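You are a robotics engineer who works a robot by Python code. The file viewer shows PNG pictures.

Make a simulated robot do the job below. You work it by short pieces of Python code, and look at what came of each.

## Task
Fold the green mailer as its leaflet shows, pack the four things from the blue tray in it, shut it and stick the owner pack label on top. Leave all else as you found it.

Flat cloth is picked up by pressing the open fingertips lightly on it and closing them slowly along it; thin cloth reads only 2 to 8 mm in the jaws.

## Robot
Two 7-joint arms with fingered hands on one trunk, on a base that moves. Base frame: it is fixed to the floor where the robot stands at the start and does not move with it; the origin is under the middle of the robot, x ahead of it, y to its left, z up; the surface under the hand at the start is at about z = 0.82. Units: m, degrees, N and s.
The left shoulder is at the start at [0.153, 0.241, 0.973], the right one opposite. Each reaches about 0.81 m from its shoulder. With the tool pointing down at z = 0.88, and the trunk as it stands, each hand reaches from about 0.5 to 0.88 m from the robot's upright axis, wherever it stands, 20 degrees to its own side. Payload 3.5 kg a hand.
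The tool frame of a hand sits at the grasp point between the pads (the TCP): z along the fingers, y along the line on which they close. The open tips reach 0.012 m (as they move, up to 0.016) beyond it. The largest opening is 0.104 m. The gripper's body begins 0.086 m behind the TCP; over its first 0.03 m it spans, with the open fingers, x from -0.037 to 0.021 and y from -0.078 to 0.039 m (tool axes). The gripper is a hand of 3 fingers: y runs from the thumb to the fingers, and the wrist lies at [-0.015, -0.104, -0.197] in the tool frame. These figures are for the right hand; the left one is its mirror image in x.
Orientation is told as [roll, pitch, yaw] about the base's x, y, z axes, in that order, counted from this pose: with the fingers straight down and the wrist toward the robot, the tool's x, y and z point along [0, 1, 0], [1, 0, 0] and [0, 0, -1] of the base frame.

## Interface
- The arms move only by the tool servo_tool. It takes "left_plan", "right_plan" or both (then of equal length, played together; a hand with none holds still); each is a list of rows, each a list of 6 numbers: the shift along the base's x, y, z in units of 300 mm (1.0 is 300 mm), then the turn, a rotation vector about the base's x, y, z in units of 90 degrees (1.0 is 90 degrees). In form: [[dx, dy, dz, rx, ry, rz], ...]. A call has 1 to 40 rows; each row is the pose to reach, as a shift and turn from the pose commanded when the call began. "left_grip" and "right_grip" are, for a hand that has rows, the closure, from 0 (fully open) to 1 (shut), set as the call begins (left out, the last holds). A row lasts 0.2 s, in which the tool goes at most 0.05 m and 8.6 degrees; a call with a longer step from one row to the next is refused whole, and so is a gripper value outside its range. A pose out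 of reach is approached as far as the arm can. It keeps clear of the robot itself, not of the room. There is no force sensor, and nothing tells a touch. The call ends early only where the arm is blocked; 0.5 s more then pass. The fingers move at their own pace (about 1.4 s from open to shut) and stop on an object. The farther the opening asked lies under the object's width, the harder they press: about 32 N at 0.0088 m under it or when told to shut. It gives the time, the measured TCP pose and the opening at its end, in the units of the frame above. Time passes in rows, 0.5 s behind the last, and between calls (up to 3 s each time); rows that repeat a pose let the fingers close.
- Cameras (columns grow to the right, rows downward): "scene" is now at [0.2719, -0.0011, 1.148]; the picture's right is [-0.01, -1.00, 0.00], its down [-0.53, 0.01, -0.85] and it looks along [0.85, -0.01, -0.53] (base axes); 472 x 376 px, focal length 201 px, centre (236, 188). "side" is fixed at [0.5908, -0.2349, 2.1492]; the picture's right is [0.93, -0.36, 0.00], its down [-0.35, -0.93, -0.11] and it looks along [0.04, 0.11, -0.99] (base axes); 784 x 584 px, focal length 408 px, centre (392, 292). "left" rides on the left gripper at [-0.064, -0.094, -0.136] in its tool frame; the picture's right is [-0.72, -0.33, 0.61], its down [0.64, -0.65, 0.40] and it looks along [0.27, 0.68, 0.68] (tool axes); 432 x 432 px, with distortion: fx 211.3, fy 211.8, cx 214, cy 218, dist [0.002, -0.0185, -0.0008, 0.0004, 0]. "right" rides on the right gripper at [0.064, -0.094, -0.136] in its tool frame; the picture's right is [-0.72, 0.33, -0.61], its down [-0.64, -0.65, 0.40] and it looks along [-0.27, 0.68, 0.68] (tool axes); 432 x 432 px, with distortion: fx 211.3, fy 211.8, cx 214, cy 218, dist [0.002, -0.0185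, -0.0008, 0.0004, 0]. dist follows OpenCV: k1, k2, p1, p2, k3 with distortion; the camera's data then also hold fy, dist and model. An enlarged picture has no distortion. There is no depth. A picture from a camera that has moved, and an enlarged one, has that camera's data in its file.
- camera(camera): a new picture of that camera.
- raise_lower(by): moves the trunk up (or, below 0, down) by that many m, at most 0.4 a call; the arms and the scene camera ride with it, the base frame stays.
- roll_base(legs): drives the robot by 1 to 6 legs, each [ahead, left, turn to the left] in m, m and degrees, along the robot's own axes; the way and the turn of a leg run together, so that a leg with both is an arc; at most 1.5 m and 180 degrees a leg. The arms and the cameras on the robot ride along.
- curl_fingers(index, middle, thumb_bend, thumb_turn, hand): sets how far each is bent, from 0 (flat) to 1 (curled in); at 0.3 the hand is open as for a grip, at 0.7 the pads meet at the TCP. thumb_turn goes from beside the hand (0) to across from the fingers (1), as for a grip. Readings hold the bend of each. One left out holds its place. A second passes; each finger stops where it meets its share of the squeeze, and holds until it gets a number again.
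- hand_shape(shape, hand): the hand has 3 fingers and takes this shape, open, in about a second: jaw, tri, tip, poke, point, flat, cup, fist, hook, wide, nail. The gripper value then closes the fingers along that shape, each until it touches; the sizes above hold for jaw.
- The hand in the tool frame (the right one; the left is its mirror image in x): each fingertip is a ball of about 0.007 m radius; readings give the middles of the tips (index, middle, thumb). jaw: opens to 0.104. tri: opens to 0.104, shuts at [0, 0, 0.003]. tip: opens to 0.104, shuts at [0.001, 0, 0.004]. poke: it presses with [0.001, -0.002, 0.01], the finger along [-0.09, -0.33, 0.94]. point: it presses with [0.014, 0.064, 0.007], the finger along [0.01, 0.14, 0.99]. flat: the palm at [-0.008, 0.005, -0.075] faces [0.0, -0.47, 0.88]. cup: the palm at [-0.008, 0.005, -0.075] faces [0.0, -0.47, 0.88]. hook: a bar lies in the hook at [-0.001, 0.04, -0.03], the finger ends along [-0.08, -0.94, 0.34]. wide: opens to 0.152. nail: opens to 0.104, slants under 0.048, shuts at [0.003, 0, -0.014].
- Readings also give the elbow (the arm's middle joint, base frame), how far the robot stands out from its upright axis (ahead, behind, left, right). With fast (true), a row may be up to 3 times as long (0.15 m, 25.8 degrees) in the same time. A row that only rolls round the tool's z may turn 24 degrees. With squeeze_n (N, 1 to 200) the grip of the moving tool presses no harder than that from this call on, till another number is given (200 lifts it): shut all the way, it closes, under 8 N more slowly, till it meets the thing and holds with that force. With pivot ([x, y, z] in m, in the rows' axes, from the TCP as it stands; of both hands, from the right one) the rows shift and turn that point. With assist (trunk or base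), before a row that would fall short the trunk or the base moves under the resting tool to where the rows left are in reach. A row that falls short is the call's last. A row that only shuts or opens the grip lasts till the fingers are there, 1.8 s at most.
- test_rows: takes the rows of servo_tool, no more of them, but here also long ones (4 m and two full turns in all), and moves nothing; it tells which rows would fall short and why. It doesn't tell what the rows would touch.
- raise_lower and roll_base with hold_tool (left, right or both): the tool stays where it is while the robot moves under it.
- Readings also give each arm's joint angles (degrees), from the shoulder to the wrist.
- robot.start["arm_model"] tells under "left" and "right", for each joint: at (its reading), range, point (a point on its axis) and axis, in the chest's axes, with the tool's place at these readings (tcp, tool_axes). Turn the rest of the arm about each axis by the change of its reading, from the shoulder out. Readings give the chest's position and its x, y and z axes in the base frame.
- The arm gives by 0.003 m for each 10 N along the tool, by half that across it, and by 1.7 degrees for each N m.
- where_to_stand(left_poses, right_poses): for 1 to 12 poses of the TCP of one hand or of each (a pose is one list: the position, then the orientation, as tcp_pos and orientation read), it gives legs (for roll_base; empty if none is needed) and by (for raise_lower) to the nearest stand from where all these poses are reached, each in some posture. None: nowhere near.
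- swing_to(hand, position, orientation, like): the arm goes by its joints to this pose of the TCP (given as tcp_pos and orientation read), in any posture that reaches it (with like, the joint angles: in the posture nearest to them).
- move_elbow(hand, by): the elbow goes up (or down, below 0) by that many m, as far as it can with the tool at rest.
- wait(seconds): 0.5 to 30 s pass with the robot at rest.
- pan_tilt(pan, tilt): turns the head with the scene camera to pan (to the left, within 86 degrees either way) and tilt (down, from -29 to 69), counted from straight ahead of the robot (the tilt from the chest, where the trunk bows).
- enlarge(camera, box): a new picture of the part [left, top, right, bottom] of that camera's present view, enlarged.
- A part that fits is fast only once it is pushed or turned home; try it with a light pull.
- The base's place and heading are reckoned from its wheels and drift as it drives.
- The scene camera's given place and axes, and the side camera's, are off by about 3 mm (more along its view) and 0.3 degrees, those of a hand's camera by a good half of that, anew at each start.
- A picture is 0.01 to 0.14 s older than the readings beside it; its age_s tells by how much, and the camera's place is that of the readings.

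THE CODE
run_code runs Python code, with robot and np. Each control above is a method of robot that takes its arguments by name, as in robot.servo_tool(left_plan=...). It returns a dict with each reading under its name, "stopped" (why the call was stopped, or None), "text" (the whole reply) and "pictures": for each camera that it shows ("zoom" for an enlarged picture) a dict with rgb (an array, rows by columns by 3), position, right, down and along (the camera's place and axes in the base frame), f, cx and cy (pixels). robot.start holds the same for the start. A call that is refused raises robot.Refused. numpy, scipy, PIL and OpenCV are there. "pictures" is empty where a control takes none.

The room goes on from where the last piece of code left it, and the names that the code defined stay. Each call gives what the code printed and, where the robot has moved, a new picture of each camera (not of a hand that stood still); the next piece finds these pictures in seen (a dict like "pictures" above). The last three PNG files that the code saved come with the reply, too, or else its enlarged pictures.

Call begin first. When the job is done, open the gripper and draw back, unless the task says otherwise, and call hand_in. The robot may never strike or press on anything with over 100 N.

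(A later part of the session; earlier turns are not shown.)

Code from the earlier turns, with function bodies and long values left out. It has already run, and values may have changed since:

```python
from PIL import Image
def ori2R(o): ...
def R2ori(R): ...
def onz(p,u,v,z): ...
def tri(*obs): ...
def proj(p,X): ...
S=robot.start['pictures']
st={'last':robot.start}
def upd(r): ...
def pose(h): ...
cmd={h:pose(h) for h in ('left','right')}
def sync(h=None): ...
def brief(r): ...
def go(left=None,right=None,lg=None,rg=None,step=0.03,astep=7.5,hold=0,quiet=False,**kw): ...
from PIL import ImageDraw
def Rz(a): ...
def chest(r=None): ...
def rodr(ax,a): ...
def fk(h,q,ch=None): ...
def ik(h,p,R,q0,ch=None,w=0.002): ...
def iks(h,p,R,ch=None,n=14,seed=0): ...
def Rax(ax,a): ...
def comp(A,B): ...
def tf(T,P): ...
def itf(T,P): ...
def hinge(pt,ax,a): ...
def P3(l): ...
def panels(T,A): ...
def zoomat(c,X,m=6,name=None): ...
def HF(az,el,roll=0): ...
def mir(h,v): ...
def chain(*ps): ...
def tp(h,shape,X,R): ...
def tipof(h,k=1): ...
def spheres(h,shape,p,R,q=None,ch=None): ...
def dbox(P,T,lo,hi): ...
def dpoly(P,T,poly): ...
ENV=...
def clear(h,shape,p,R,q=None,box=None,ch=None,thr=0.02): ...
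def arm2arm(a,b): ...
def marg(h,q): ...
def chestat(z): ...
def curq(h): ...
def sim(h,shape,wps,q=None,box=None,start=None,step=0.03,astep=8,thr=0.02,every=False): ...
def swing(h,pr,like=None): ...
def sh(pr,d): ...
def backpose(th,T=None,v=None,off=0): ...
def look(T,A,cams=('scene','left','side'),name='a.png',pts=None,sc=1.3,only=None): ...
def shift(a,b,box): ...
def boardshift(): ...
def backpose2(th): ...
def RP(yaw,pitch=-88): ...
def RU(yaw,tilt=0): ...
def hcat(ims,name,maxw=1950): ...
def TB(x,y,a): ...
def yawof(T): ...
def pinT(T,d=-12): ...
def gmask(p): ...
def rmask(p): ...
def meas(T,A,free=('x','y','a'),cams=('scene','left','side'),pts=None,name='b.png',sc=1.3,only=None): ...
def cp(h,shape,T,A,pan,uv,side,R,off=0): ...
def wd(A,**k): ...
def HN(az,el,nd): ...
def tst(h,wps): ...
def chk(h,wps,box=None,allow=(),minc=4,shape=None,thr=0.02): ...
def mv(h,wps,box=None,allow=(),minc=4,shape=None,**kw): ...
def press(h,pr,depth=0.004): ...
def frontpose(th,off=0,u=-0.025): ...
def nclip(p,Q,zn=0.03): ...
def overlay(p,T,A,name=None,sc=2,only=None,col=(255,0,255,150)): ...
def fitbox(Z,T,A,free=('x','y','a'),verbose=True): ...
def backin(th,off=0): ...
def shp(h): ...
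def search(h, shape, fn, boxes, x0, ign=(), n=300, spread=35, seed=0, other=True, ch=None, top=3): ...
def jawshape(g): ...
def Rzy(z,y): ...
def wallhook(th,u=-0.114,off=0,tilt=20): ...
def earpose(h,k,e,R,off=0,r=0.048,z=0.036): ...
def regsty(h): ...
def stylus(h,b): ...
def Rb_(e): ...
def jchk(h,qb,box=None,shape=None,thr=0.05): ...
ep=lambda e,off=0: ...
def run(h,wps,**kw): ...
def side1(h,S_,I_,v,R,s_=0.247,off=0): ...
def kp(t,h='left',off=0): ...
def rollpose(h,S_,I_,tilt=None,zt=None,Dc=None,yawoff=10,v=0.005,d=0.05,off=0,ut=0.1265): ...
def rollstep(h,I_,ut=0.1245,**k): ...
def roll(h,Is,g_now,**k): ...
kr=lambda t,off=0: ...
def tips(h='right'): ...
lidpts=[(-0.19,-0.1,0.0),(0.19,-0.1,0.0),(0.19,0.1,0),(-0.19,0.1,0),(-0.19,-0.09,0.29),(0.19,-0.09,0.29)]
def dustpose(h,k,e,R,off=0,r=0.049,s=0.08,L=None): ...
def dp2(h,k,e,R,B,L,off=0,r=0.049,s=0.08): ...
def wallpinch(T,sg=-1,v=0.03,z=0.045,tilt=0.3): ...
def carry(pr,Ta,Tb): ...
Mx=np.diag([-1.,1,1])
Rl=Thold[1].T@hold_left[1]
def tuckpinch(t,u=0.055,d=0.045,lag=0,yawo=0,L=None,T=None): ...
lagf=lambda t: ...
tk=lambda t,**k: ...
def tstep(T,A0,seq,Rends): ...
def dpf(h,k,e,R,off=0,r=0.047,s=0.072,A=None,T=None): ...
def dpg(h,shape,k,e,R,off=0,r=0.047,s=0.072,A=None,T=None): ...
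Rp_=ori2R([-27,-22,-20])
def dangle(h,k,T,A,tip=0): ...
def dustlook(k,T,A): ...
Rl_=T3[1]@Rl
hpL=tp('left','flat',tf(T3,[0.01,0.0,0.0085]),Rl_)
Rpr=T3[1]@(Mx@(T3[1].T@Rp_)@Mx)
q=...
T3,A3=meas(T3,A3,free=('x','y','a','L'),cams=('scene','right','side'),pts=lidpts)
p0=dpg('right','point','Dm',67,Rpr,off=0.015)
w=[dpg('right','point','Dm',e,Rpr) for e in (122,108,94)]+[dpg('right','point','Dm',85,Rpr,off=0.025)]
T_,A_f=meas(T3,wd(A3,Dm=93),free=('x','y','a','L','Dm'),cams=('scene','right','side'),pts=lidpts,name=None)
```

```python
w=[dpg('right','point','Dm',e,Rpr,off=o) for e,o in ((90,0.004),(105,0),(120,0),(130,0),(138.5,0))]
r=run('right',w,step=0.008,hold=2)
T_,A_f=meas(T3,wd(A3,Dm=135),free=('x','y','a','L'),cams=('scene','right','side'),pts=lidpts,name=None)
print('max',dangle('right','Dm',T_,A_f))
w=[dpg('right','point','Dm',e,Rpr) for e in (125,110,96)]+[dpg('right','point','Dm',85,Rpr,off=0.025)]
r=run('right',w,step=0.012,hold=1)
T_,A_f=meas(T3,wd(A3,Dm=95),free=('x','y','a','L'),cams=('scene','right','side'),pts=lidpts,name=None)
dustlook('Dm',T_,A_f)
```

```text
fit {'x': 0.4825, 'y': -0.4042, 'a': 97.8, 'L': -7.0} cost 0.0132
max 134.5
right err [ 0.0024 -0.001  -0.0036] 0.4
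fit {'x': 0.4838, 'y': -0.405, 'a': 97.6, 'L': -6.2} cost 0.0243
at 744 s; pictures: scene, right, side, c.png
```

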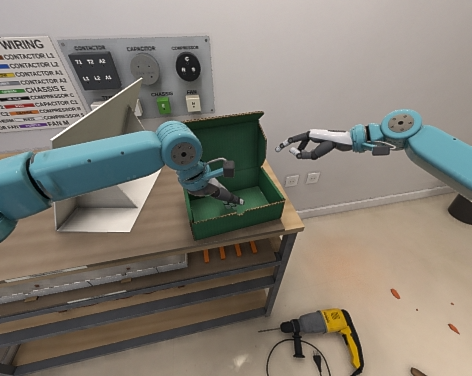

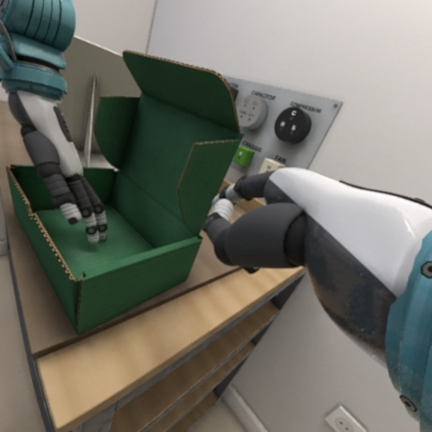

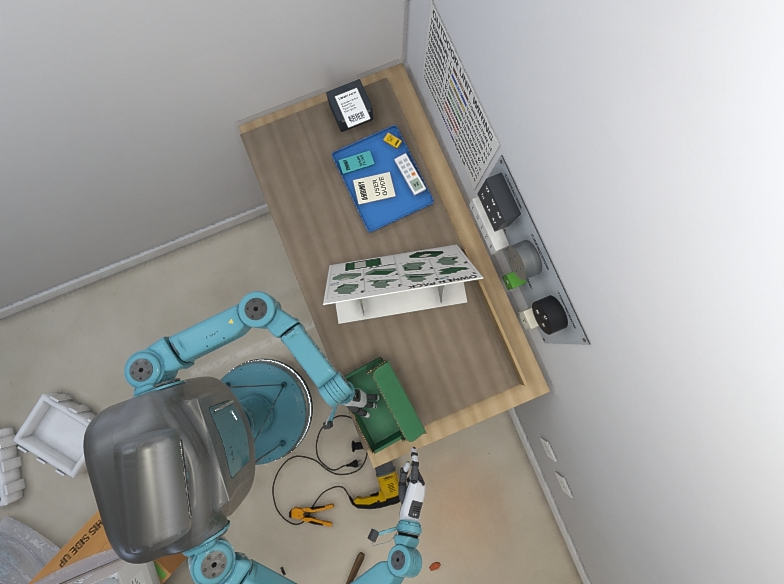

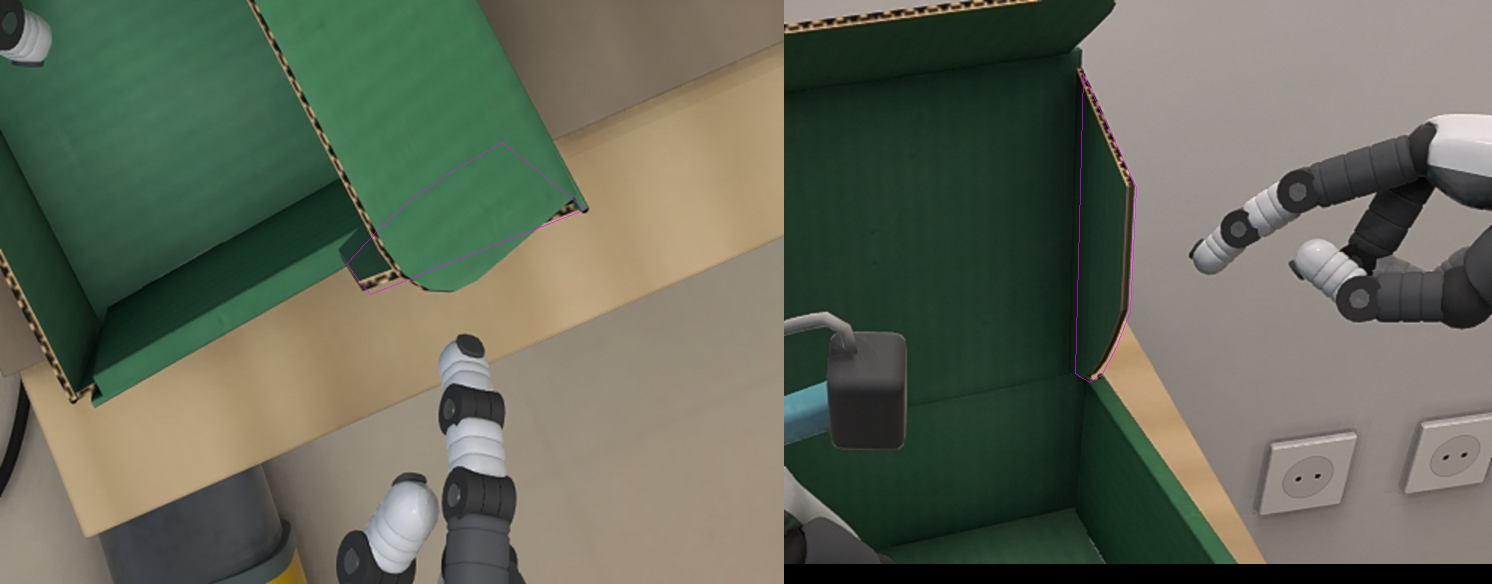

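```python
T3=TB(0.483,-0.4045,97.6); A3.update(L=-6,Dm=97)
r=mv('right',[sh(cmd['right'],[-0.04,-0.05,0.0]),(np.array([0.33,-0.70,0.95]),ori2R([10,-20,15]))],box=(T3,A3))
r=mv('left',[sh(cmd['left'],[0,0,0.02]),sh(cmd['left'],[-0.02,0.01,0.10]),sh(cmd['left'],[-0.10,0.10,0.17])],box=(T3,A3),allow=('base','board'),step=0.02)
r=upd(robot.hand_shape(shape='jaw',hand='left')); r=upd(robot.hand_shape(shape='jaw',hand='right')); sync()
brief(r)
b0=np.array(r['robot x, y, heading'][:2]+[0])
for q in ([0,25,0,60,60,-30,0],[-20,25,0,80,60,-40,0],[-30,30,0,100,70,-60,0],[-10,35,-20,90,80,-70,0],[10,50,-30,100,90,-80,-20]):
    p,R,pts_=fk('right',np.array(q,float)); print(q,(p-b0).round(2),R2ori(R).round(0),'elbow',(pts_[3]-b0).round(2),'wrist',(pts_[5]-b0).round(2))
```

```text
right clear {} arms 162 reach True
right err [ 0.0019 -0.0015 -0.0029] 0.4
left clear {'table': 17, 'board': 3, 'base': 1} arms 248 reach True
t=751.3 stopped=None
 left [ 0.2848 -0.2649  1.0422] [-15.7  30.8 -25.1] w=0.1039 q=[117.2  34.  -74.8 112.5 110.9 -91.8  66.8]
 right [ 0.3336 -0.7011  0.9459] [  9.7 -19.9  15.4] w=0.0967 q=[ 52.7 118.5 -56.6 133.1 123.6  -9.1 -17.3]
[0, 25, 0, 60, 60, -30, 0] [ 0.33 -0.37  0.43] [ 22.  19. -27.] elbow [ 0.07 -0.36  0.82] wrist [ 0.26 -0.43  0.63]
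[-20, 25, 0, 80, 60, -40, 0] [ 0.19 -0.3   0.45] [ 27.  31. -13.] elbow [-0.02 -0.36  0.85] wrist [ 0.16 -0.4   0.65]
[-30, 30, 0, 100, 70, -60, 0] [ 0.13 -0.22  0.55] [48. 39. 12.] elbow [-0.06 -0.39  0.89] wrist [ 0.16 -0.38  0.71]
[-10, 35, -20, 90, 80, -70, 0] [ 0.15 -0.17  0.56] [66. 42. 38.] elbow [ 0.03 -0.4   0.85] wrist [ 0.24 -0.34  0.68]
[10, 50, -30, 100, 90, -80, -20] [ 0.23 -0.23  0.64] [52. 21. 63.] elbow [ 0.12 -0.46  0.89] wrist [ 0.35 -0.35  0.78]
at 751 s; pictures: scene, right, left, side
```

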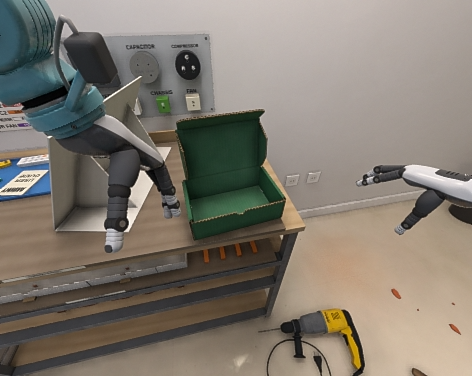

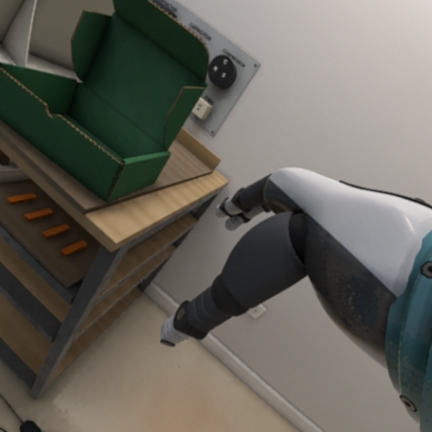

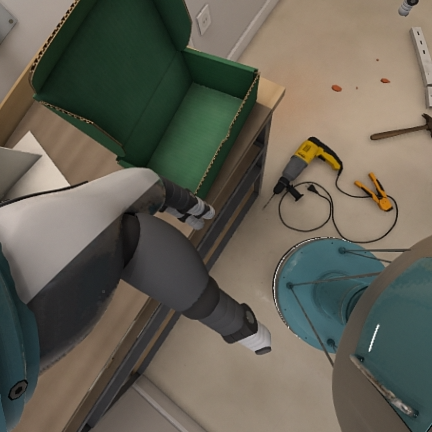

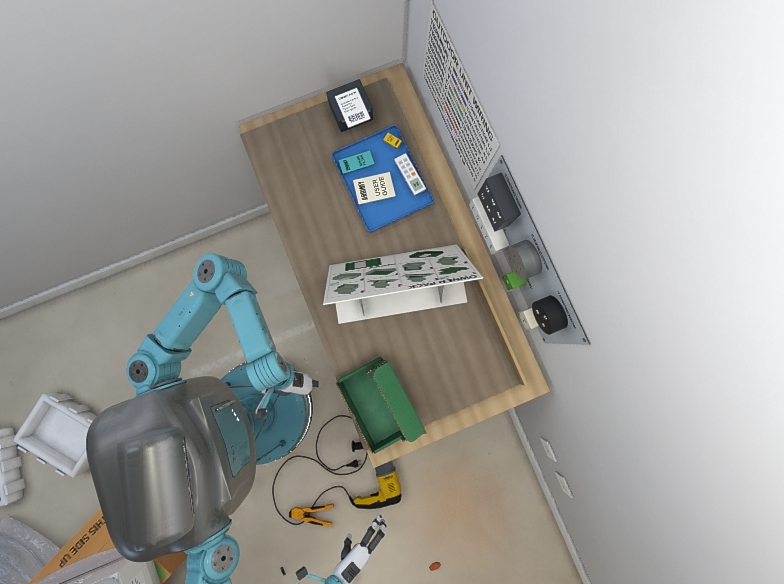

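```python
qpark=np.array([-20,32,0,75,60,-35,0.])
p,R,pts_=fk('right',qpark); print((p-b0).round(2),R2ori(R).round(0),(pts_[3]-b0).round(2),(pts_[5]-b0).round(2))
print(jchk('right',qpark,box=(T3,A3)))
print(onz(S['side'],130,500,0.0).round(2),onz(S['side'],90,420,0.0).round(2),onz(S['side'],270,205,0.0).round(2),onz(S['side'],10,318,0.0).round(2))
r=swing('right',(p,R),like=qpark)
```

```text
[ 0.19 -0.38  0.44] [ 16.  28. -18.] [-0.01 -0.4   0.87] [ 0.16 -0.45  0.65]
joint path {} 331
331
[-0.92 -0.52  0.  ] [-1.   -0.07  0.  ] [0.23 0.68 0.  ] [-1.25  0.58  0.  ]
t=755.1 stopped=None
 left [ 0.2848 -0.2649  1.0422] [-15.7  30.8 -25.1] w=0.1039 q=[116.9  34.1 -74.9 112.6 110.7 -91.7  66.7]
 right [ 0.0905 -0.7216  0.4409] [ 16.5  28.4 -18.3] w=0.0979 q=[-19.5  32.4  -0.6  74.4  60.5 -34.9   0.1]
at 755 s; pictures: scene, right, side
```

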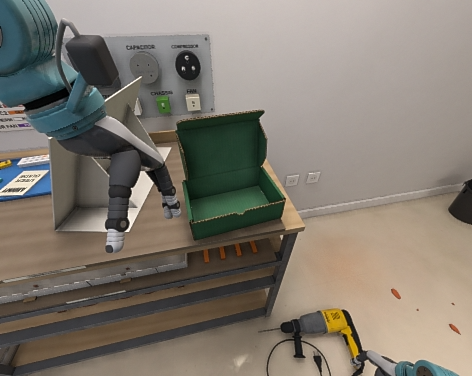

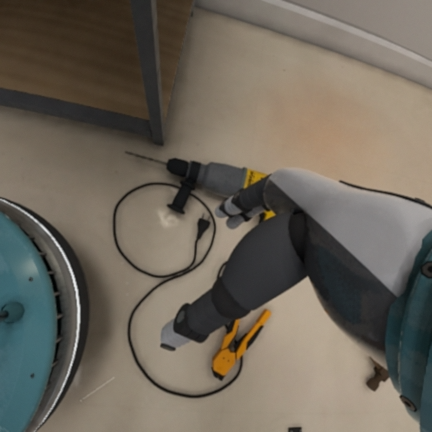

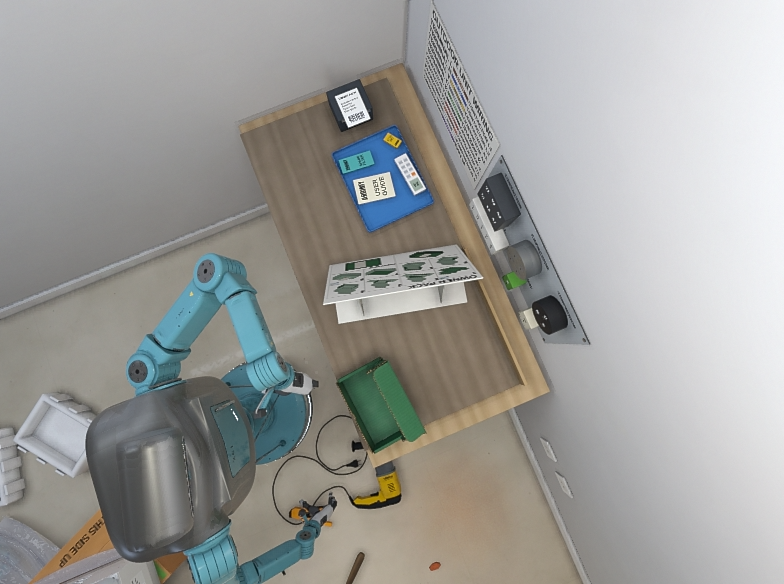

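```python
def drive(x,y,hd=0.0):
    bx_,by_,h_=st['last']['robot x, y, heading']; d=Rz(-h_)@np.array([x-bx_,y-by_,0])
    r=upd(robot.roll_base(legs=[[float(d[0]),float(d[1]),float(hd-h_)]])); sync()
    if r['stopped']: print(r['text'])
    print('base',r['robot x, y, heading'],'stands out',r['stands out']); return r
ENV['lwall']=((np.array([0,0.65,0.]),np.eye(3)),(-2,0,0),(2,1,3))
r=drive(-0.098,0.03)
r=mv('left',[(np.array([0.36,0.28,1.04]),ori2R([0,0,-5]))],box=(T3,A3))
r=drive(0.09,0.03)
r=upd(robot.pan_tilt(pan=25,tilt=30))
brief(r)
```

```text
base [-0.0954, 0.037, -0.1] stands out [0.47, 0.24, 0.452, 0.508]
left clear {} arms 335 reach True
left err [-0.0027  0.0019  0.0011] 0.3
base [0.0891, 0.0303, 0.0] stands out [0.527, 0.24, 0.573, 0.508]
t=762.8 stopped=None
 left [0.5371 0.2768 1.0412] [ 0.2  0.  -4.6] w=0.1039 q=[117.1  66.9 -73.3 133.2  81.9 -90.4  61. ]
 right [ 0.2751 -0.3575  0.4405] [ 16.4  28.4 -18.3] w=0.0979 q=[-18.9  32.2  -1.   73.2  60.9 -34.7  -0.7]
at 763 s; pictures: scene, right, left, side
```

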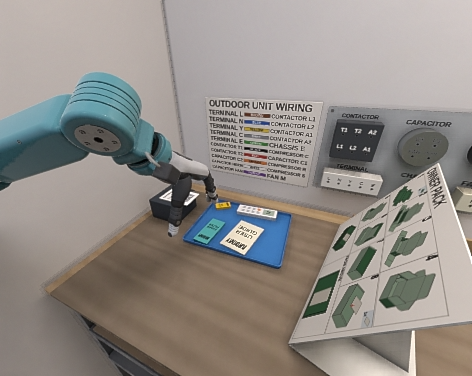

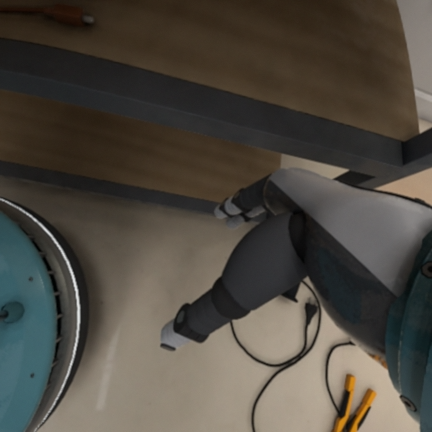

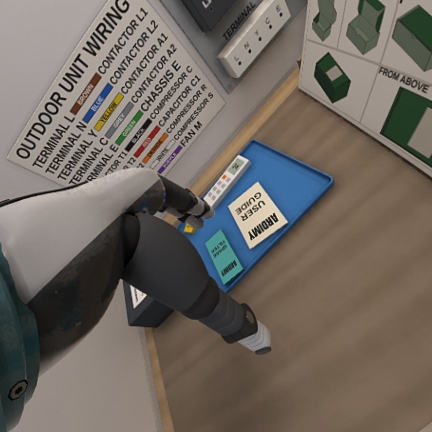

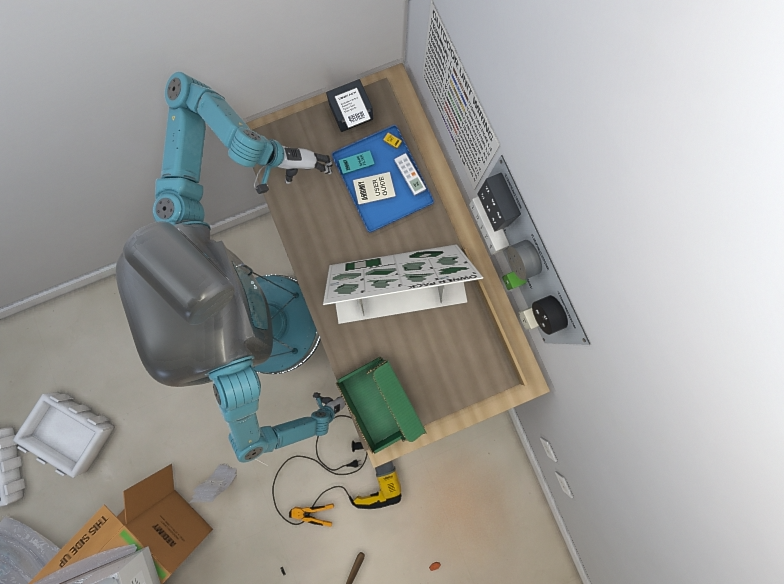

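```python
r=upd(robot.move_elbow(hand='left',by=-0.10)); sync(); brief(r); print(r['stands out'],r['left_elbow'])
tray=np.array([[0.61,0.10,0.835],[0.61,0.45,0.835],[0.89,0.45,0.86],[0.89,0.10,0.86]])
Zt={c:zoomat(c,tray,name='t_%s.png'%c) for c in ('scene','left','side')}
Image.fromarray(np.asarray(Zt['scene']['rgb']).astype(np.uint8)).resize((1416,1128),Image.BICUBIC).save('t_scene.png')
Image.fromarray(np.asarray(Zt['left']['rgb']).astype(np.uint8)).resize((1296,1296),Image.BICUBIC).save('t_left.png')
```

```text
t=764.3 stopped=None
 left [0.5368 0.2769 1.0412] [ 0.1  0.  -4.6] w=0.1039 q=[  80.5   51.4  -28.8  133.3   71.6 -114.9   55.1]
 right [ 0.2749 -0.3575  0.4405] [ 16.4  28.4 -18.3] w=0.0979 q=[-18.8  32.2  -1.1  73.1  61.  -34.6  -0.8]
[0.526, 0.24, 0.543, 0.508] [0.3816, 0.4987, 1.0481]
at 764 s; pictures: scene, side, t_side.png, t_scene.png, t_left.png
```

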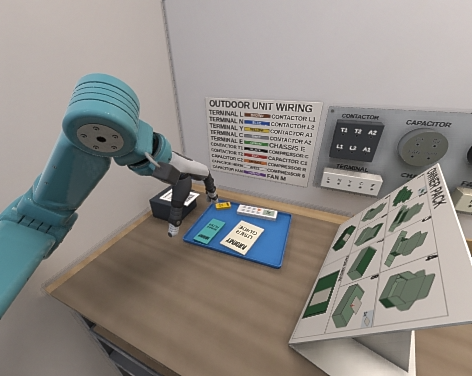

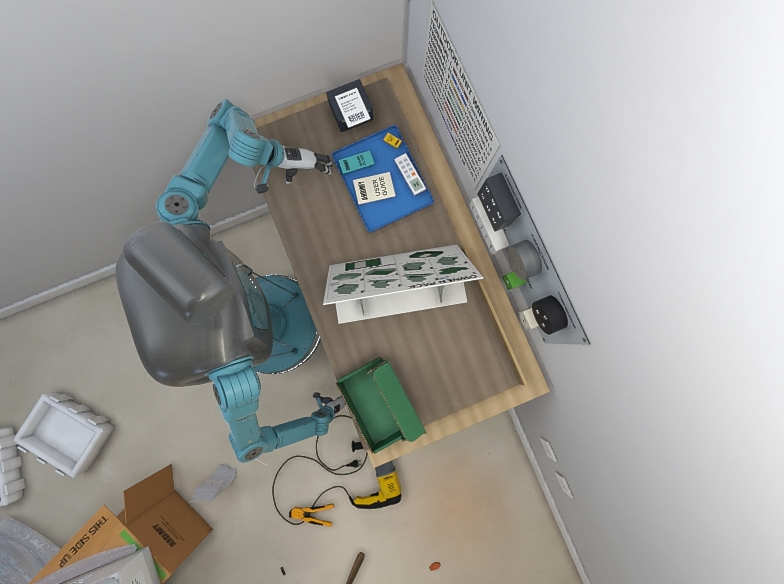

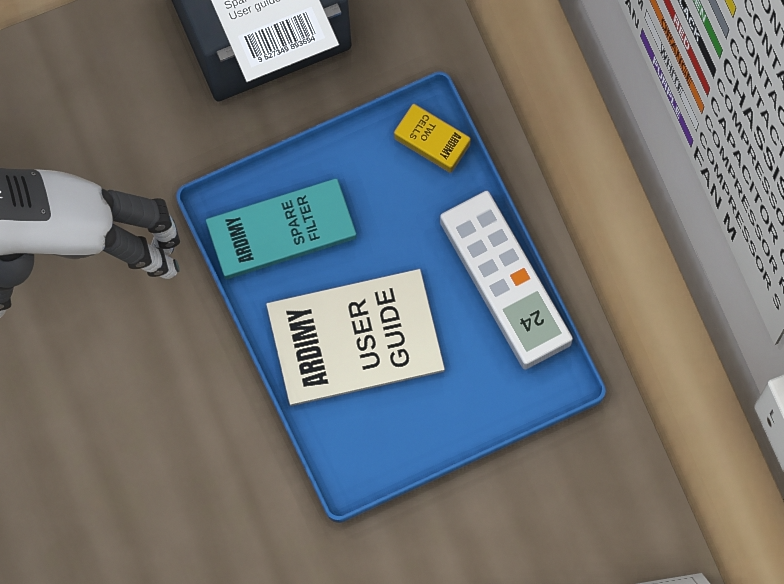

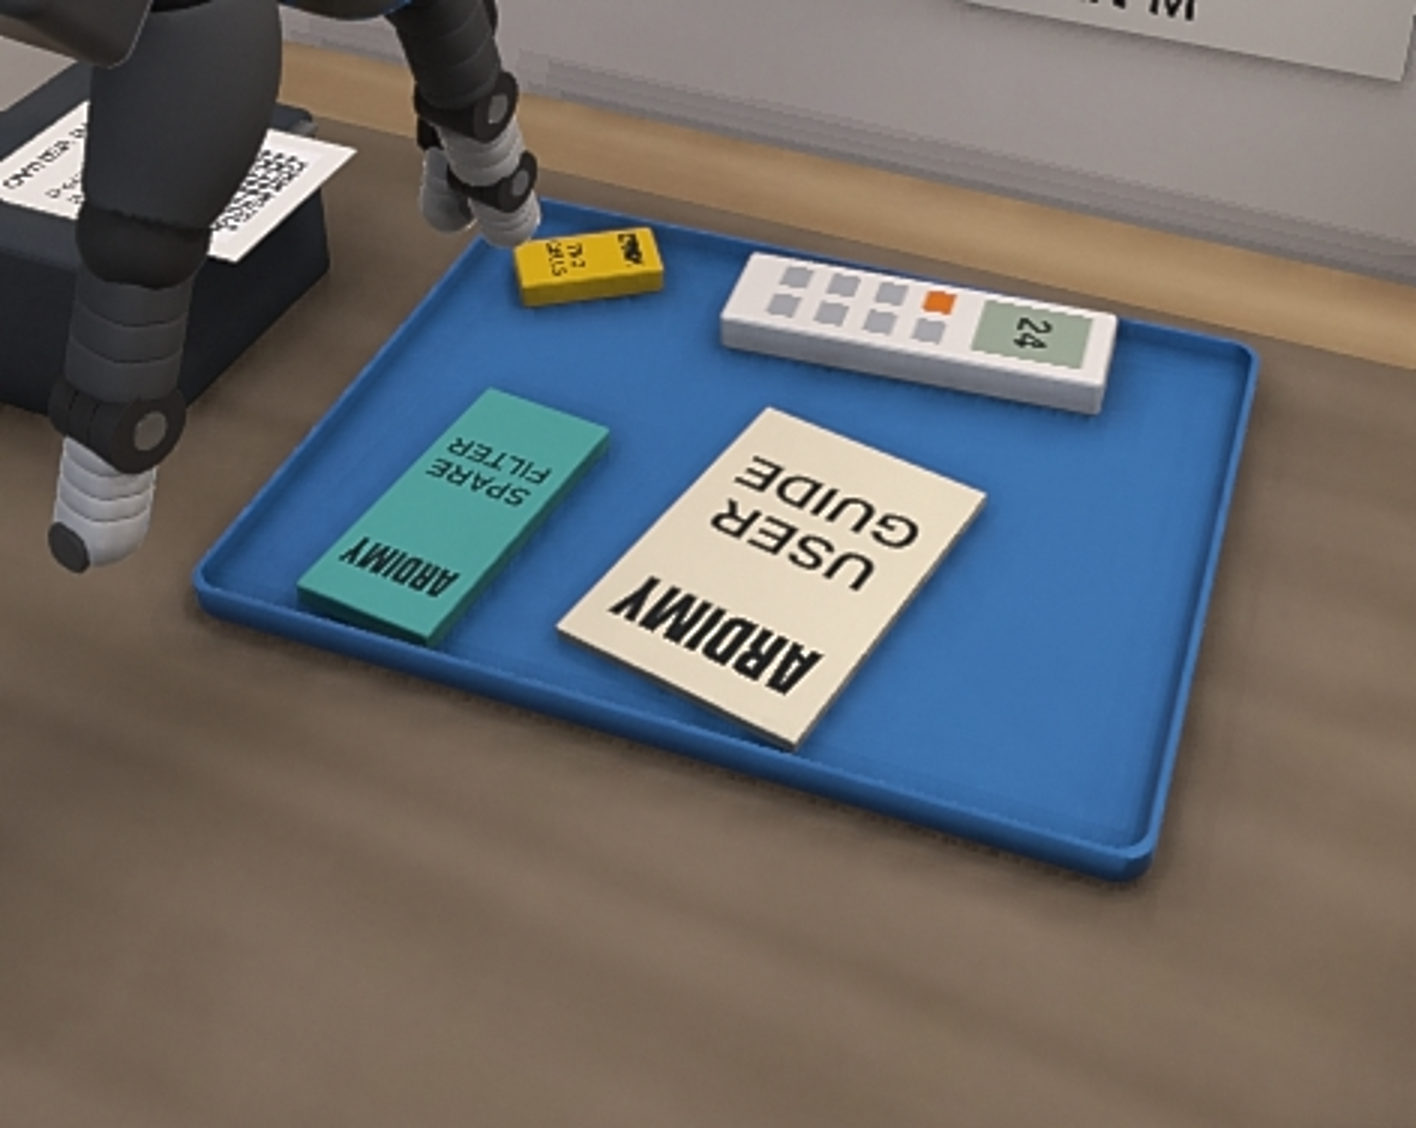

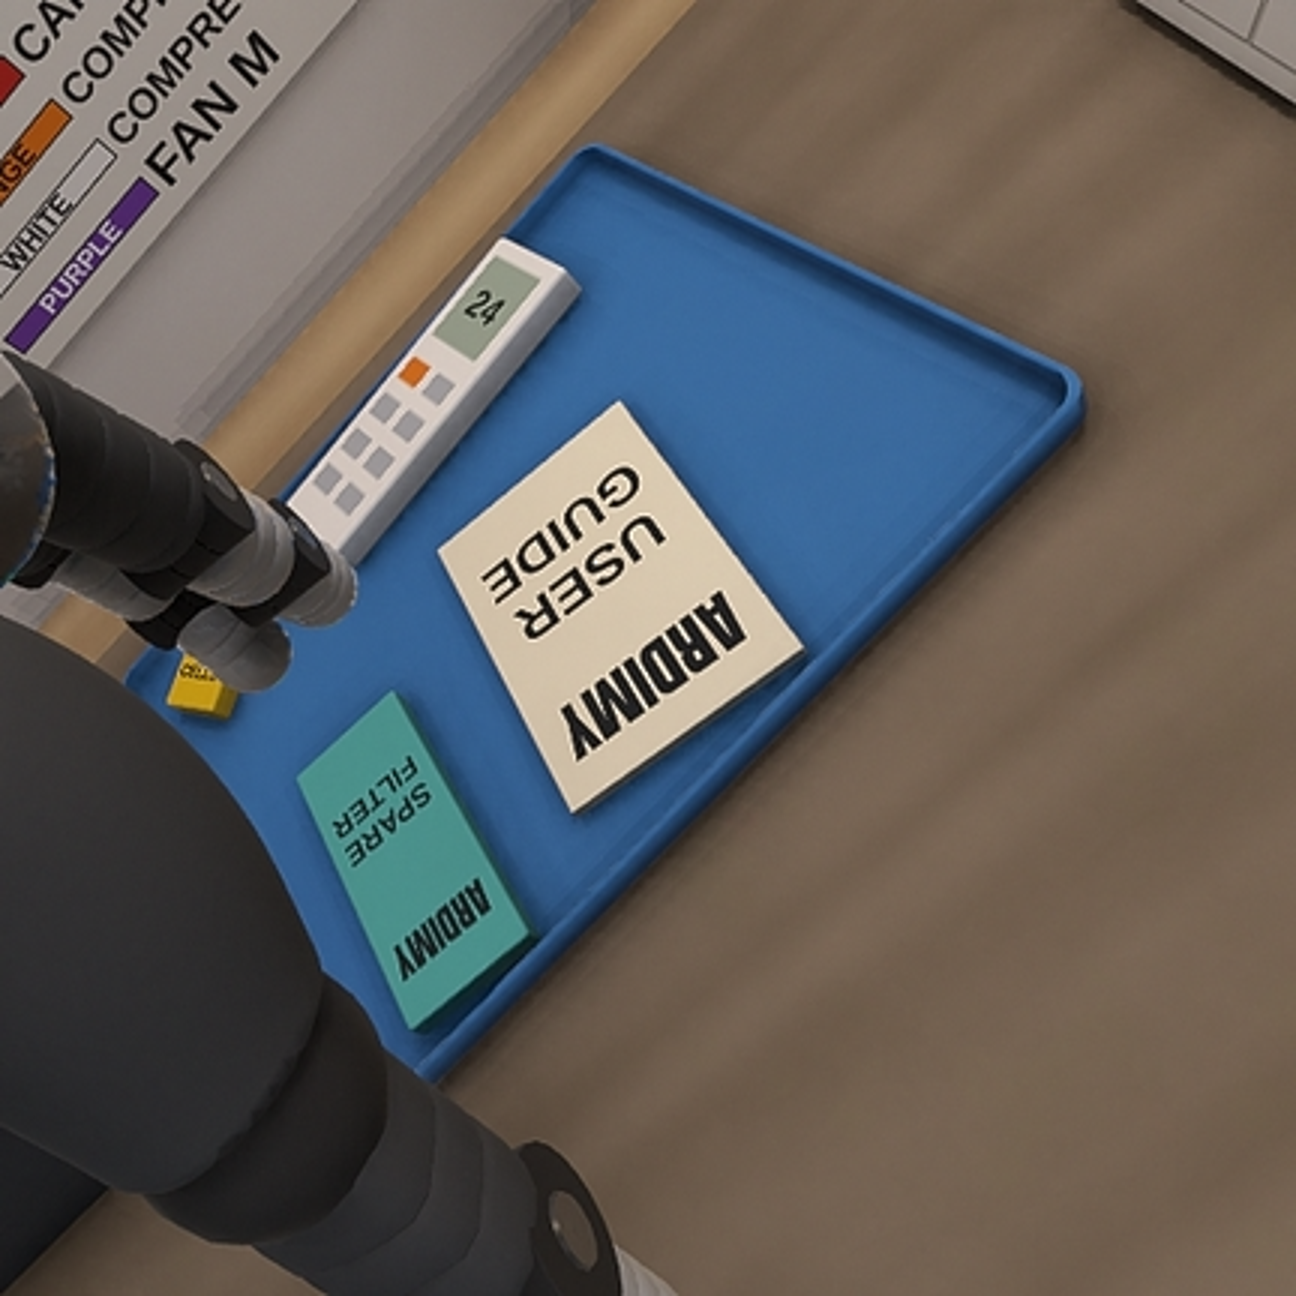

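```python
s3=lambda u,v:((u+0.5)/3-0.5,(v+0.5)/3-0.5)
obs={'guide':[((770,407),(438,551),(420,270)),((987,494),(620,401),(444,370)),((795,743),(804,649),(290,404)),((557,627),(572,810),(267,302))],
'filter':[((490,389),(297,778),(338,180)),((610,429),(392,692),(356,235)),((428,638),(531,934),(224,276)),((298,589),(411,1028),(206,219))],
'remote':[((752,253),None,(487,191)),((1118,316),(503,238),(571,341)),((1103,385),(563,268),(524,363)),((720,317),None,(441,213))],
'cells':[((514,246),None,(414,104)),((652,228),None,(470,139)),((664,267),None,(451,166)),((523,288),None,(394,132))]}
for k,v in obs.items():
    for a,b,c in v:
        o=[(Zt['scene'],*s3(*a))]
        X2=tri(o[0],(Zt['left'],*s3(*b))) if b else None
        X3=tri(o[0],(Zt['side'],*c))
        print(k,'scene+left',None if X2 is None else (X2[0].round(4),X2[1]),'scene+side',X3[0].round(4),X3[1])
# thicknesses from vertical edges in the scene picture
def hgt(p,top,bot,ztop):
    X=onz(p,*top,ztop); zs=np.arange(0,0.04,0.0002); e=[np.linalg.norm(proj(p,np.array([X-[0,0,z]]))[0]-bot) for z in zs]; return zs[np.argmin(e)]
print('guide',hgt(Zt['scene'],s3(557,627),s3(558,636),0.841),'filter',hgt(Zt['scene'],s3(610,429),s3(610,452),0.848),'remote',hgt(Zt['scene'],s3(720,317),s3(722,348),0.855),'cells',hgt(Zt['scene'],s3(523,288),s3(526,308),0.848))
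print('rim',hgt(Zt['scene'],s3(1140,858),s3(1138,882),0.845))
```

```text
guide scene+left (array([0.781 , 0.2818, 0.8418]), [0.0005, 0.0005]) scene+side [0.7796 0.2821 0.8439] [0.0011, 0.0011]
guide scene+left (array([0.7686, 0.1982, 0.8432]), [0.0006, 0.0006]) scene+side [0.768  0.1987 0.8449] [0.0009, 0.0009]
guide scene+left (array([0.6459, 0.2148, 0.8431]), [0.0005, 0.0005]) scene+side [0.6452 0.2154 0.845 ] [0.0013, 0.0013]
guide scene+left (array([0.6575, 0.2978, 0.8429]), [0.0004, 0.0004]) scene+side [0.6574 0.3001 0.8429] [0.0019, 0.0019]
filter scene+left (array([0.7443, 0.3732, 0.846 ]), [0.0002, 0.0002]) scene+side [0.745  0.3748 0.8453] [0.0009, 0.0009]
filter scene+left (array([0.743 , 0.3251, 0.8454]), [0.0003, 0.0003]) scene+side [0.7422 0.3257 0.8469] [0.0013, 0.0013]
filter scene+left (array([0.6331, 0.3285, 0.8471]), [0.0, 0.0]) scene+side [0.6329 0.3303 0.8476] [0.0018, 0.0018]
filter scene+left (array([0.6415, 0.382 , 0.8378]), [0.0006, 0.0006]) scene+side [0.6361 0.3808 0.8439] [0.0024, 0.0024]
remote scene+left None scene+side [0.851  0.3209 0.8529] [0.0008, 0.0008]
remote scene+left (array([0.8712, 0.1825, 0.8517]), [0.0008, 0.0008]) scene+side [0.8677 0.1822 0.8554] [0.0005, 0.0005]
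remote scene+left (array([0.8312, 0.1769, 0.8511]), [0.0002, 0.0002]) scene+side [0.8268 0.1775 0.8555] [0.0016, 0.0016]
remote scene+left None scene+side [0.8108 0.3165 0.8514] [0.0017, 0.0017]
cells scene+left None scene+side [0.8241 0.4116 0.8467] [0.0015, 0.0015]
cells scene+left None scene+side [0.8548 0.3667 0.8495] [0.0017, 0.0017]
cells scene+left None scene+side [0.8325 0.3506 0.8499] [0.002, 0.002]
cells scene+left None scene+side [0.8008 0.3945 0.8472] [0.002, 0.002]
guide 0.0038 filter 0.0102 remote 0.014 cells 0.0094
rim 0.009600000000000001
at 764 s; pictures: none, as the robot has not moved
```

```python
OBJ={'guide':dict(c=(0.7133,0.2482),a=-7.5,L=0.124,W=0.084,top=0.8428),
'filter':dict(c=(0.6890,0.3515),a=-2.0,L=0.110,W=0.048,top=0.8465),
'remote':dict(c=(0.8405,0.2490),a=-82.5,L=0.140,W=0.043,top=0.853),
'cells':dict(c=(0.8285,0.3795),a=-54.5,L=0.054,W=0.028,top=0.848)}
ENV['disp']=((np.array([0.74,0.545,0.]),np.eye(3)),(-0.07,-0.085,0.8),(0.07,0.085,0.905))
for k,o in OBJ.items():
    for yw in (o['a']-90,o['a']+90):
        R=ori2R([0,0,yw]); p=np.array([*o['c'],0.85]); q,e=ik('left',p,R,curq('left'))
        print(k,round(yw),q.round(0),round(e,2),fk('left',q)[2][3].round(2),clear('left','jaw',p,R,q,thr=0.05))
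print(chest()[0])
```

```text
guide -98 [  81.   20.  -36.   42.   79. -100.  -84.] 0.01 [0.46 0.36 1.01] {'table': 21, 'board': 7}
guide 82 [  93.   18.  -83.   67.   51. -113.  125.] 0.0 [0.48 0.34 1.05] {'table': 21, 'board': 7}
filter -92 [  76.   33.  -31.   48.   82. -103.  -86.] 0.01 [0.43 0.42 1.01] {'table': 21, 'board': 7, 'disp': 42}
filter 88 [  92.   34.  -82.   78.   51. -113.  125.] 0.0 [0.45 0.42 1.05] {'table': 21, 'board': 7, 'disp': 36}
remote -172 [  99.    3.  -75.   11.   82.  -99. -166.] 12.03 [0.49 0.26 1.09] {'table': 21, 'board': 7, 'fence': -5, 'wall': -36}
remote 8 [ 84.  18. -56.  50.  38. -67.  34.] 0.0 [0.47 0.34 1.02] {'table': 21, 'board': 7, 'fence': -7, 'wall': 46}
cells -144 [  99.   17.  -75.   11.   92.  -97. -150.] 11.49 [0.48 0.34 1.09] {'table': 21, 'board': 7, 'fence': 14, 'wall': -17}
cells 36 [ 84.  26. -56.  48.  31. -74.  53.] 0.0 [0.46 0.38 1.03] {'table': 21, 'board': 7, 'fence': 12}
[0.1689 0.0311 1.1061]
at 764 s; pictures: none, as the robot has not moved
```

```python
T_f,lo_,hi_=ENV['fence']; ENV['fence']=(T_f,lo_,(hi_[0],0.56,hi_[2]))
o=OBJ['guide']; Rg=ori2R([0,0,o['a']-90])
r=mv('left',[(np.array([0.66,0.26,1.0]),ori2R([0,0,-45])),(np.array([*o['c'],0.885]),Rg)],lg=0.05,hold=2,minc=15)
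brief(r); print(r['left_fingertips'],r['stands out'],r['left_elbow'])
def rect(o,z=None):
    z=o['top'] if z is None else z
    return np.array([[*o['c'],z]])+np.array([[1,1,0],[1,-1,0],[-1,-1,0],[-1,1,0]])*np.array([o['L']/2,o['W']/2,0])@Rz(o['a']).T
def showobj(o,cams=('left','scene','side'),h='left',name='b.png',zf=0.836,m=0.03,extra=None):
    ims=[]; Q=rect(o); big=np.r_[rect(dict(o,L=o['L']+2*m,W=o['W']+2*m)),[tipof(h,k) for k in range(3)]]
    for c in cams:
        p=zoomat(c,big); s=1.3 if c!='side' else 1.0; st['Z'+c]=p
        im=Image.fromarray(np.asarray(p['rgb']).astype(np.uint8)); im=im.resize((int(im.size[0]*s),int(im.size[1]*s)),Image.BICUBIC); d=ImageDraw.Draw(im,'RGBA')
        P_=lambda X:[tuple(x) for x in (proj(p,np.array(X))+0.5)*s-0.5]
        mm=P_(Q); d.line(mm+[mm[0]],fill=(255,0,255,200))
        for k in range(3):
            t=tipof(h,k); a,b=P_([t,[t[0],t[1],zf]]); d.line([a,b],fill=(255,0,0,200)); d.ellipse([b[0]-2,b[1]-2,b[0]+2,b[1]+2],fill=(255,0,0,255))
        ims.append(im)
    hcat(ims,name)
showobj(o)
```

```text
left clear {} arms 365 reach True
t=767.3 stopped=None
 left [0.7129 0.2478 0.8834] [ -0.2   0.1 -97.8] w=0.0964 q=[ 86.2  22.9 -45.5  43.   88.6 -98.9 -81.1]
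 right [ 0.2751 -0.3574  0.4406] [ 16.4  28.4 -18.3] w=0.0979 q=[-18.7  32.2  -1.1  72.9  61.  -34.6  -0.9]
[[-0.0069, 0.0563, 0.0038], [0.0109, 0.0563, 0.0035], [-0.0005, -0.0568, 0.0023]] [0.701, 0.24, 0.41, 0.508] [0.4694, 0.3699, 1.0389]
scaled 0.9959141981613892
at 767 s; pictures: scene, left, side, b.png
```

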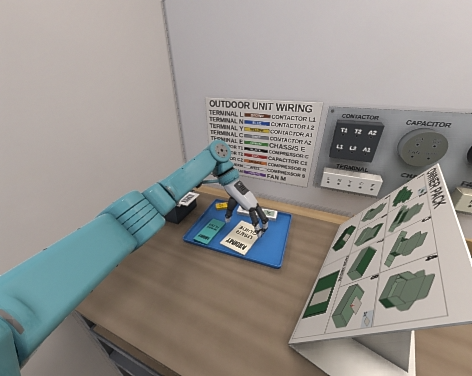

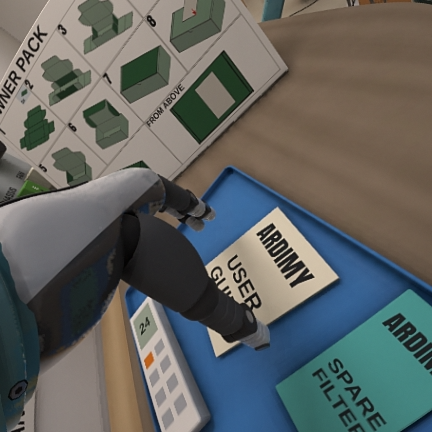

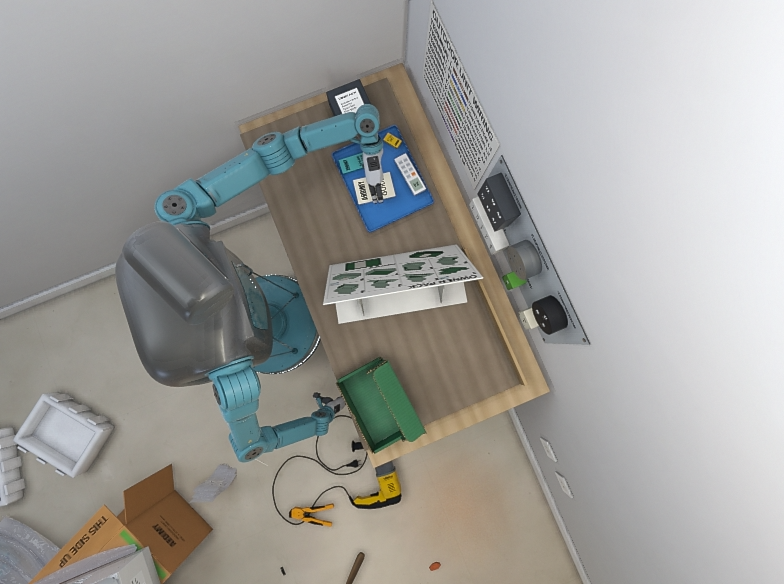

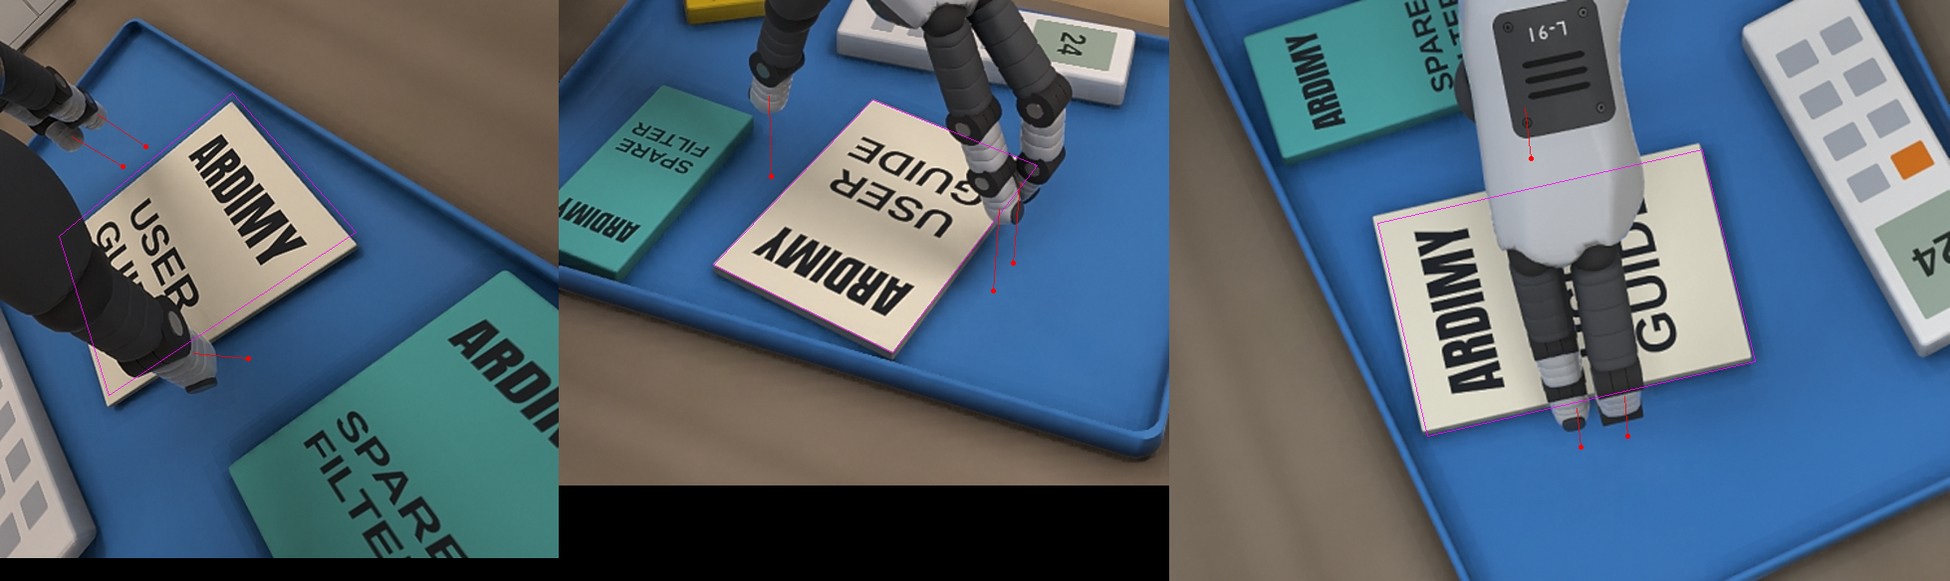

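```python
def level(h,R):
    f=np.array(st['last'][h+'_fingertips']); fy=(f[0]+f[1])/2; a=np.arctan2(fy[2]-f[2][2],fy[1]-f[2][1])
    return R@Rax((1,0,0),-np.degrees(a))
def touchdown(h,pr,z0,z1,dz=0.001):
    out=[]
    go(**{h:[(np.r_[pr[0][:2],z0],pr[1])]},step=0.01,hold=1,quiet=True)
    for z in np.arange(z0,z1-1e-6,-dz):
        r=go(**{h:[(np.r_[pr[0][:2],z],pr[1])]},quiet=True)
        e=pose(h)[0][2]-z; out.append(e)
        print('z %.4f err %.4f tips z'%(z,e),[round(float(tipof(h,k)[2]),4) for k in range(3)])
        if len(out)>2 and e-min(out)>0.0016: break
Rg2=level('left',Rg); print([(Rg2@np.array(f)).round(4) for f in st['last']['left_fingertips']])
pg=(np.array([o['c'][0]-0.001,o['c'][1]+0.001,0.85]),Rg2)
touchdown('left',pg,0.852,0.841)
showobj(o)
```

```text
[array([-0.0142, -0.055 , -0.0031]), array([ 0.0035, -0.0573, -0.0028]), array([ 0.0069,  0.0563, -0.003 ])]
z 0.8520 err -0.0015 tips z [0.847, 0.8473, 0.8479]
z 0.8510 err -0.0012 tips z [0.8463, 0.8466, 0.8472]
z 0.8500 err -0.0004 tips z [0.8461, 0.8464, 0.847]
z 0.8490 err -0.0005 tips z [0.845, 0.8453, 0.8459]
z 0.8480 err -0.0010 tips z [0.8435, 0.8438, 0.8444]
z 0.8470 err -0.0003 tips z [0.8433, 0.8436, 0.844]
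z 0.8460 err 0.0009 tips z [0.8438, 0.8441, 0.8439]
scaled 0.9959141981613892
at 772 s; pictures: scene, left, side, b.png
```

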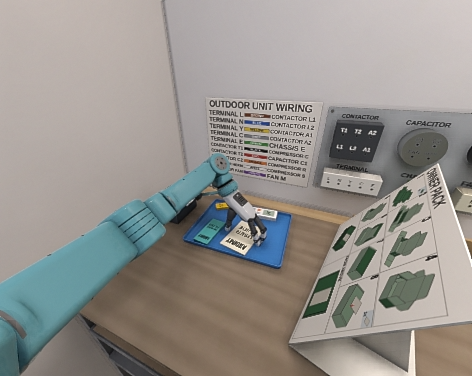

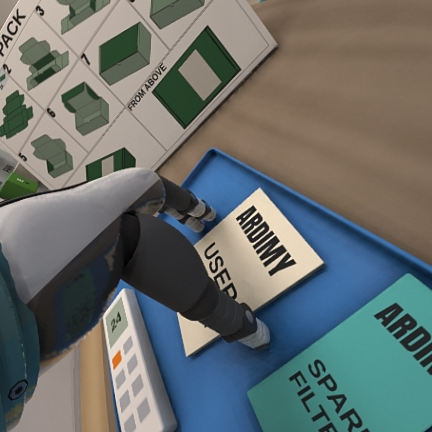

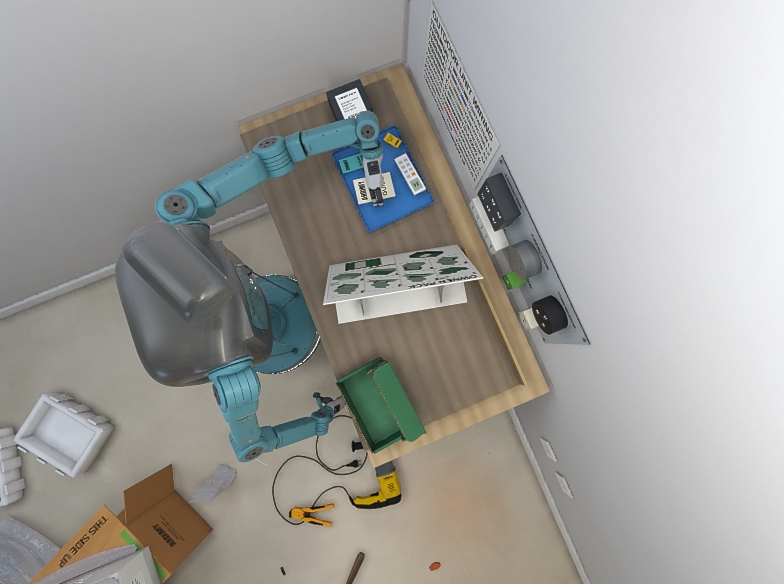

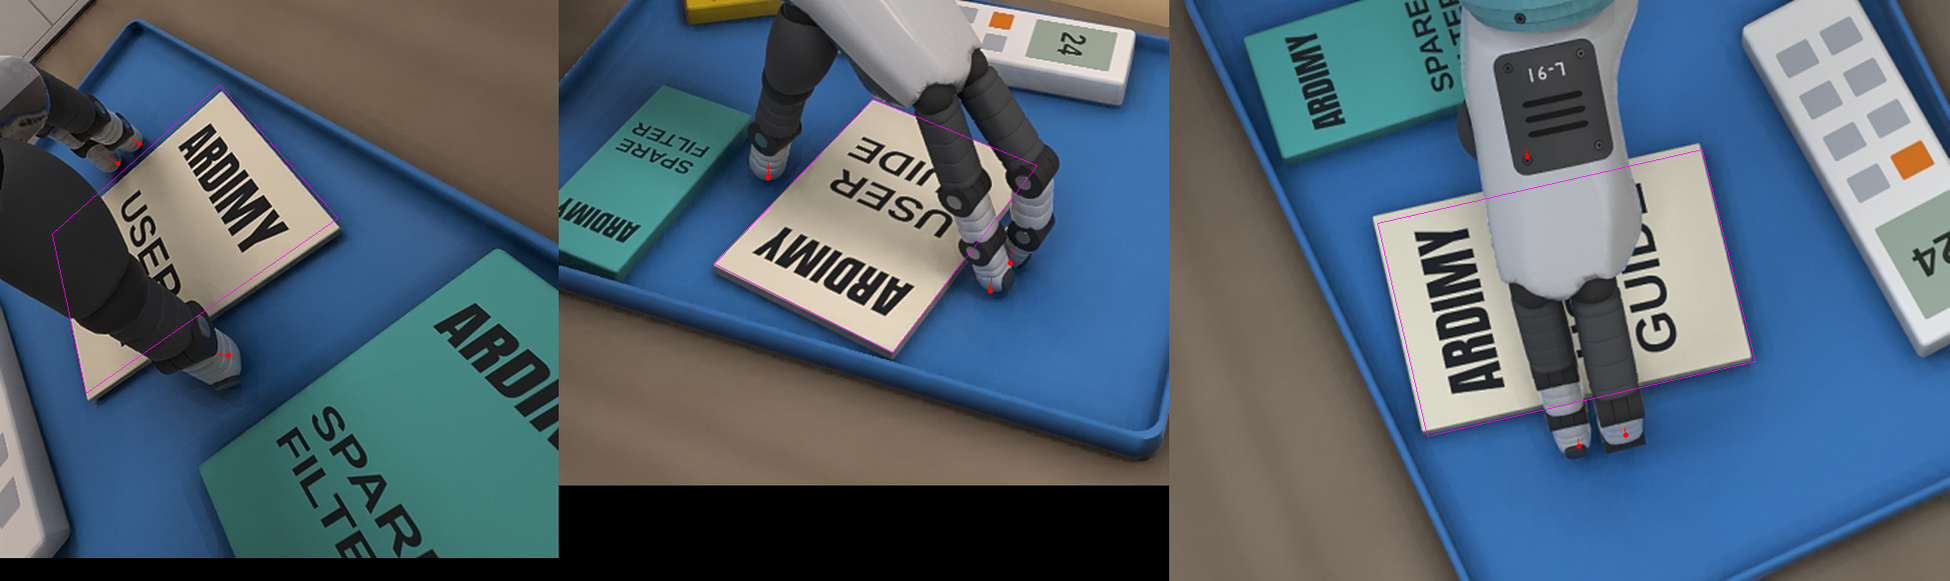

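```python
r=go(left=[(np.r_[pg[0][:2],0.8465],Rg2)],lg=0.5,hold=6,squeeze_n=7,quiet=True)
print(r['left_grip_width'],r['left_fingertips'],(pose('left')[0]-cmd['left'][0]).round(4),[tipof('left',k).round(4) for k in range(3)])
r=go(left=[sh(cmd['left'],[0,0,0.02])],step=0.004,hold=2,quiet=True)
print(r['left_grip_width'],r['left_fingertips'])
showobj(dict(o,top=o['top']+0.018))
```

```text
0.0782 [[-0.0063, 0.0474, 0.0035], [0.0112, 0.0483, 0.0046], [-0.0006, -0.0468, 0.0029]] [-0.0003 -0.0003  0.0004] [array([0.6995, 0.2027, 0.8437]), array([0.7167, 0.1995, 0.8427]), array([0.7176, 0.2953, 0.8437])]
0.0518 [[-0.0058, 0.0334, 0.0044], [0.0109, 0.0341, 0.0038], [-0.0002, -0.0344, 0.0031]]
scaled 0.9959141981613892
at 776 s; pictures: scene, left, side, b.png
```

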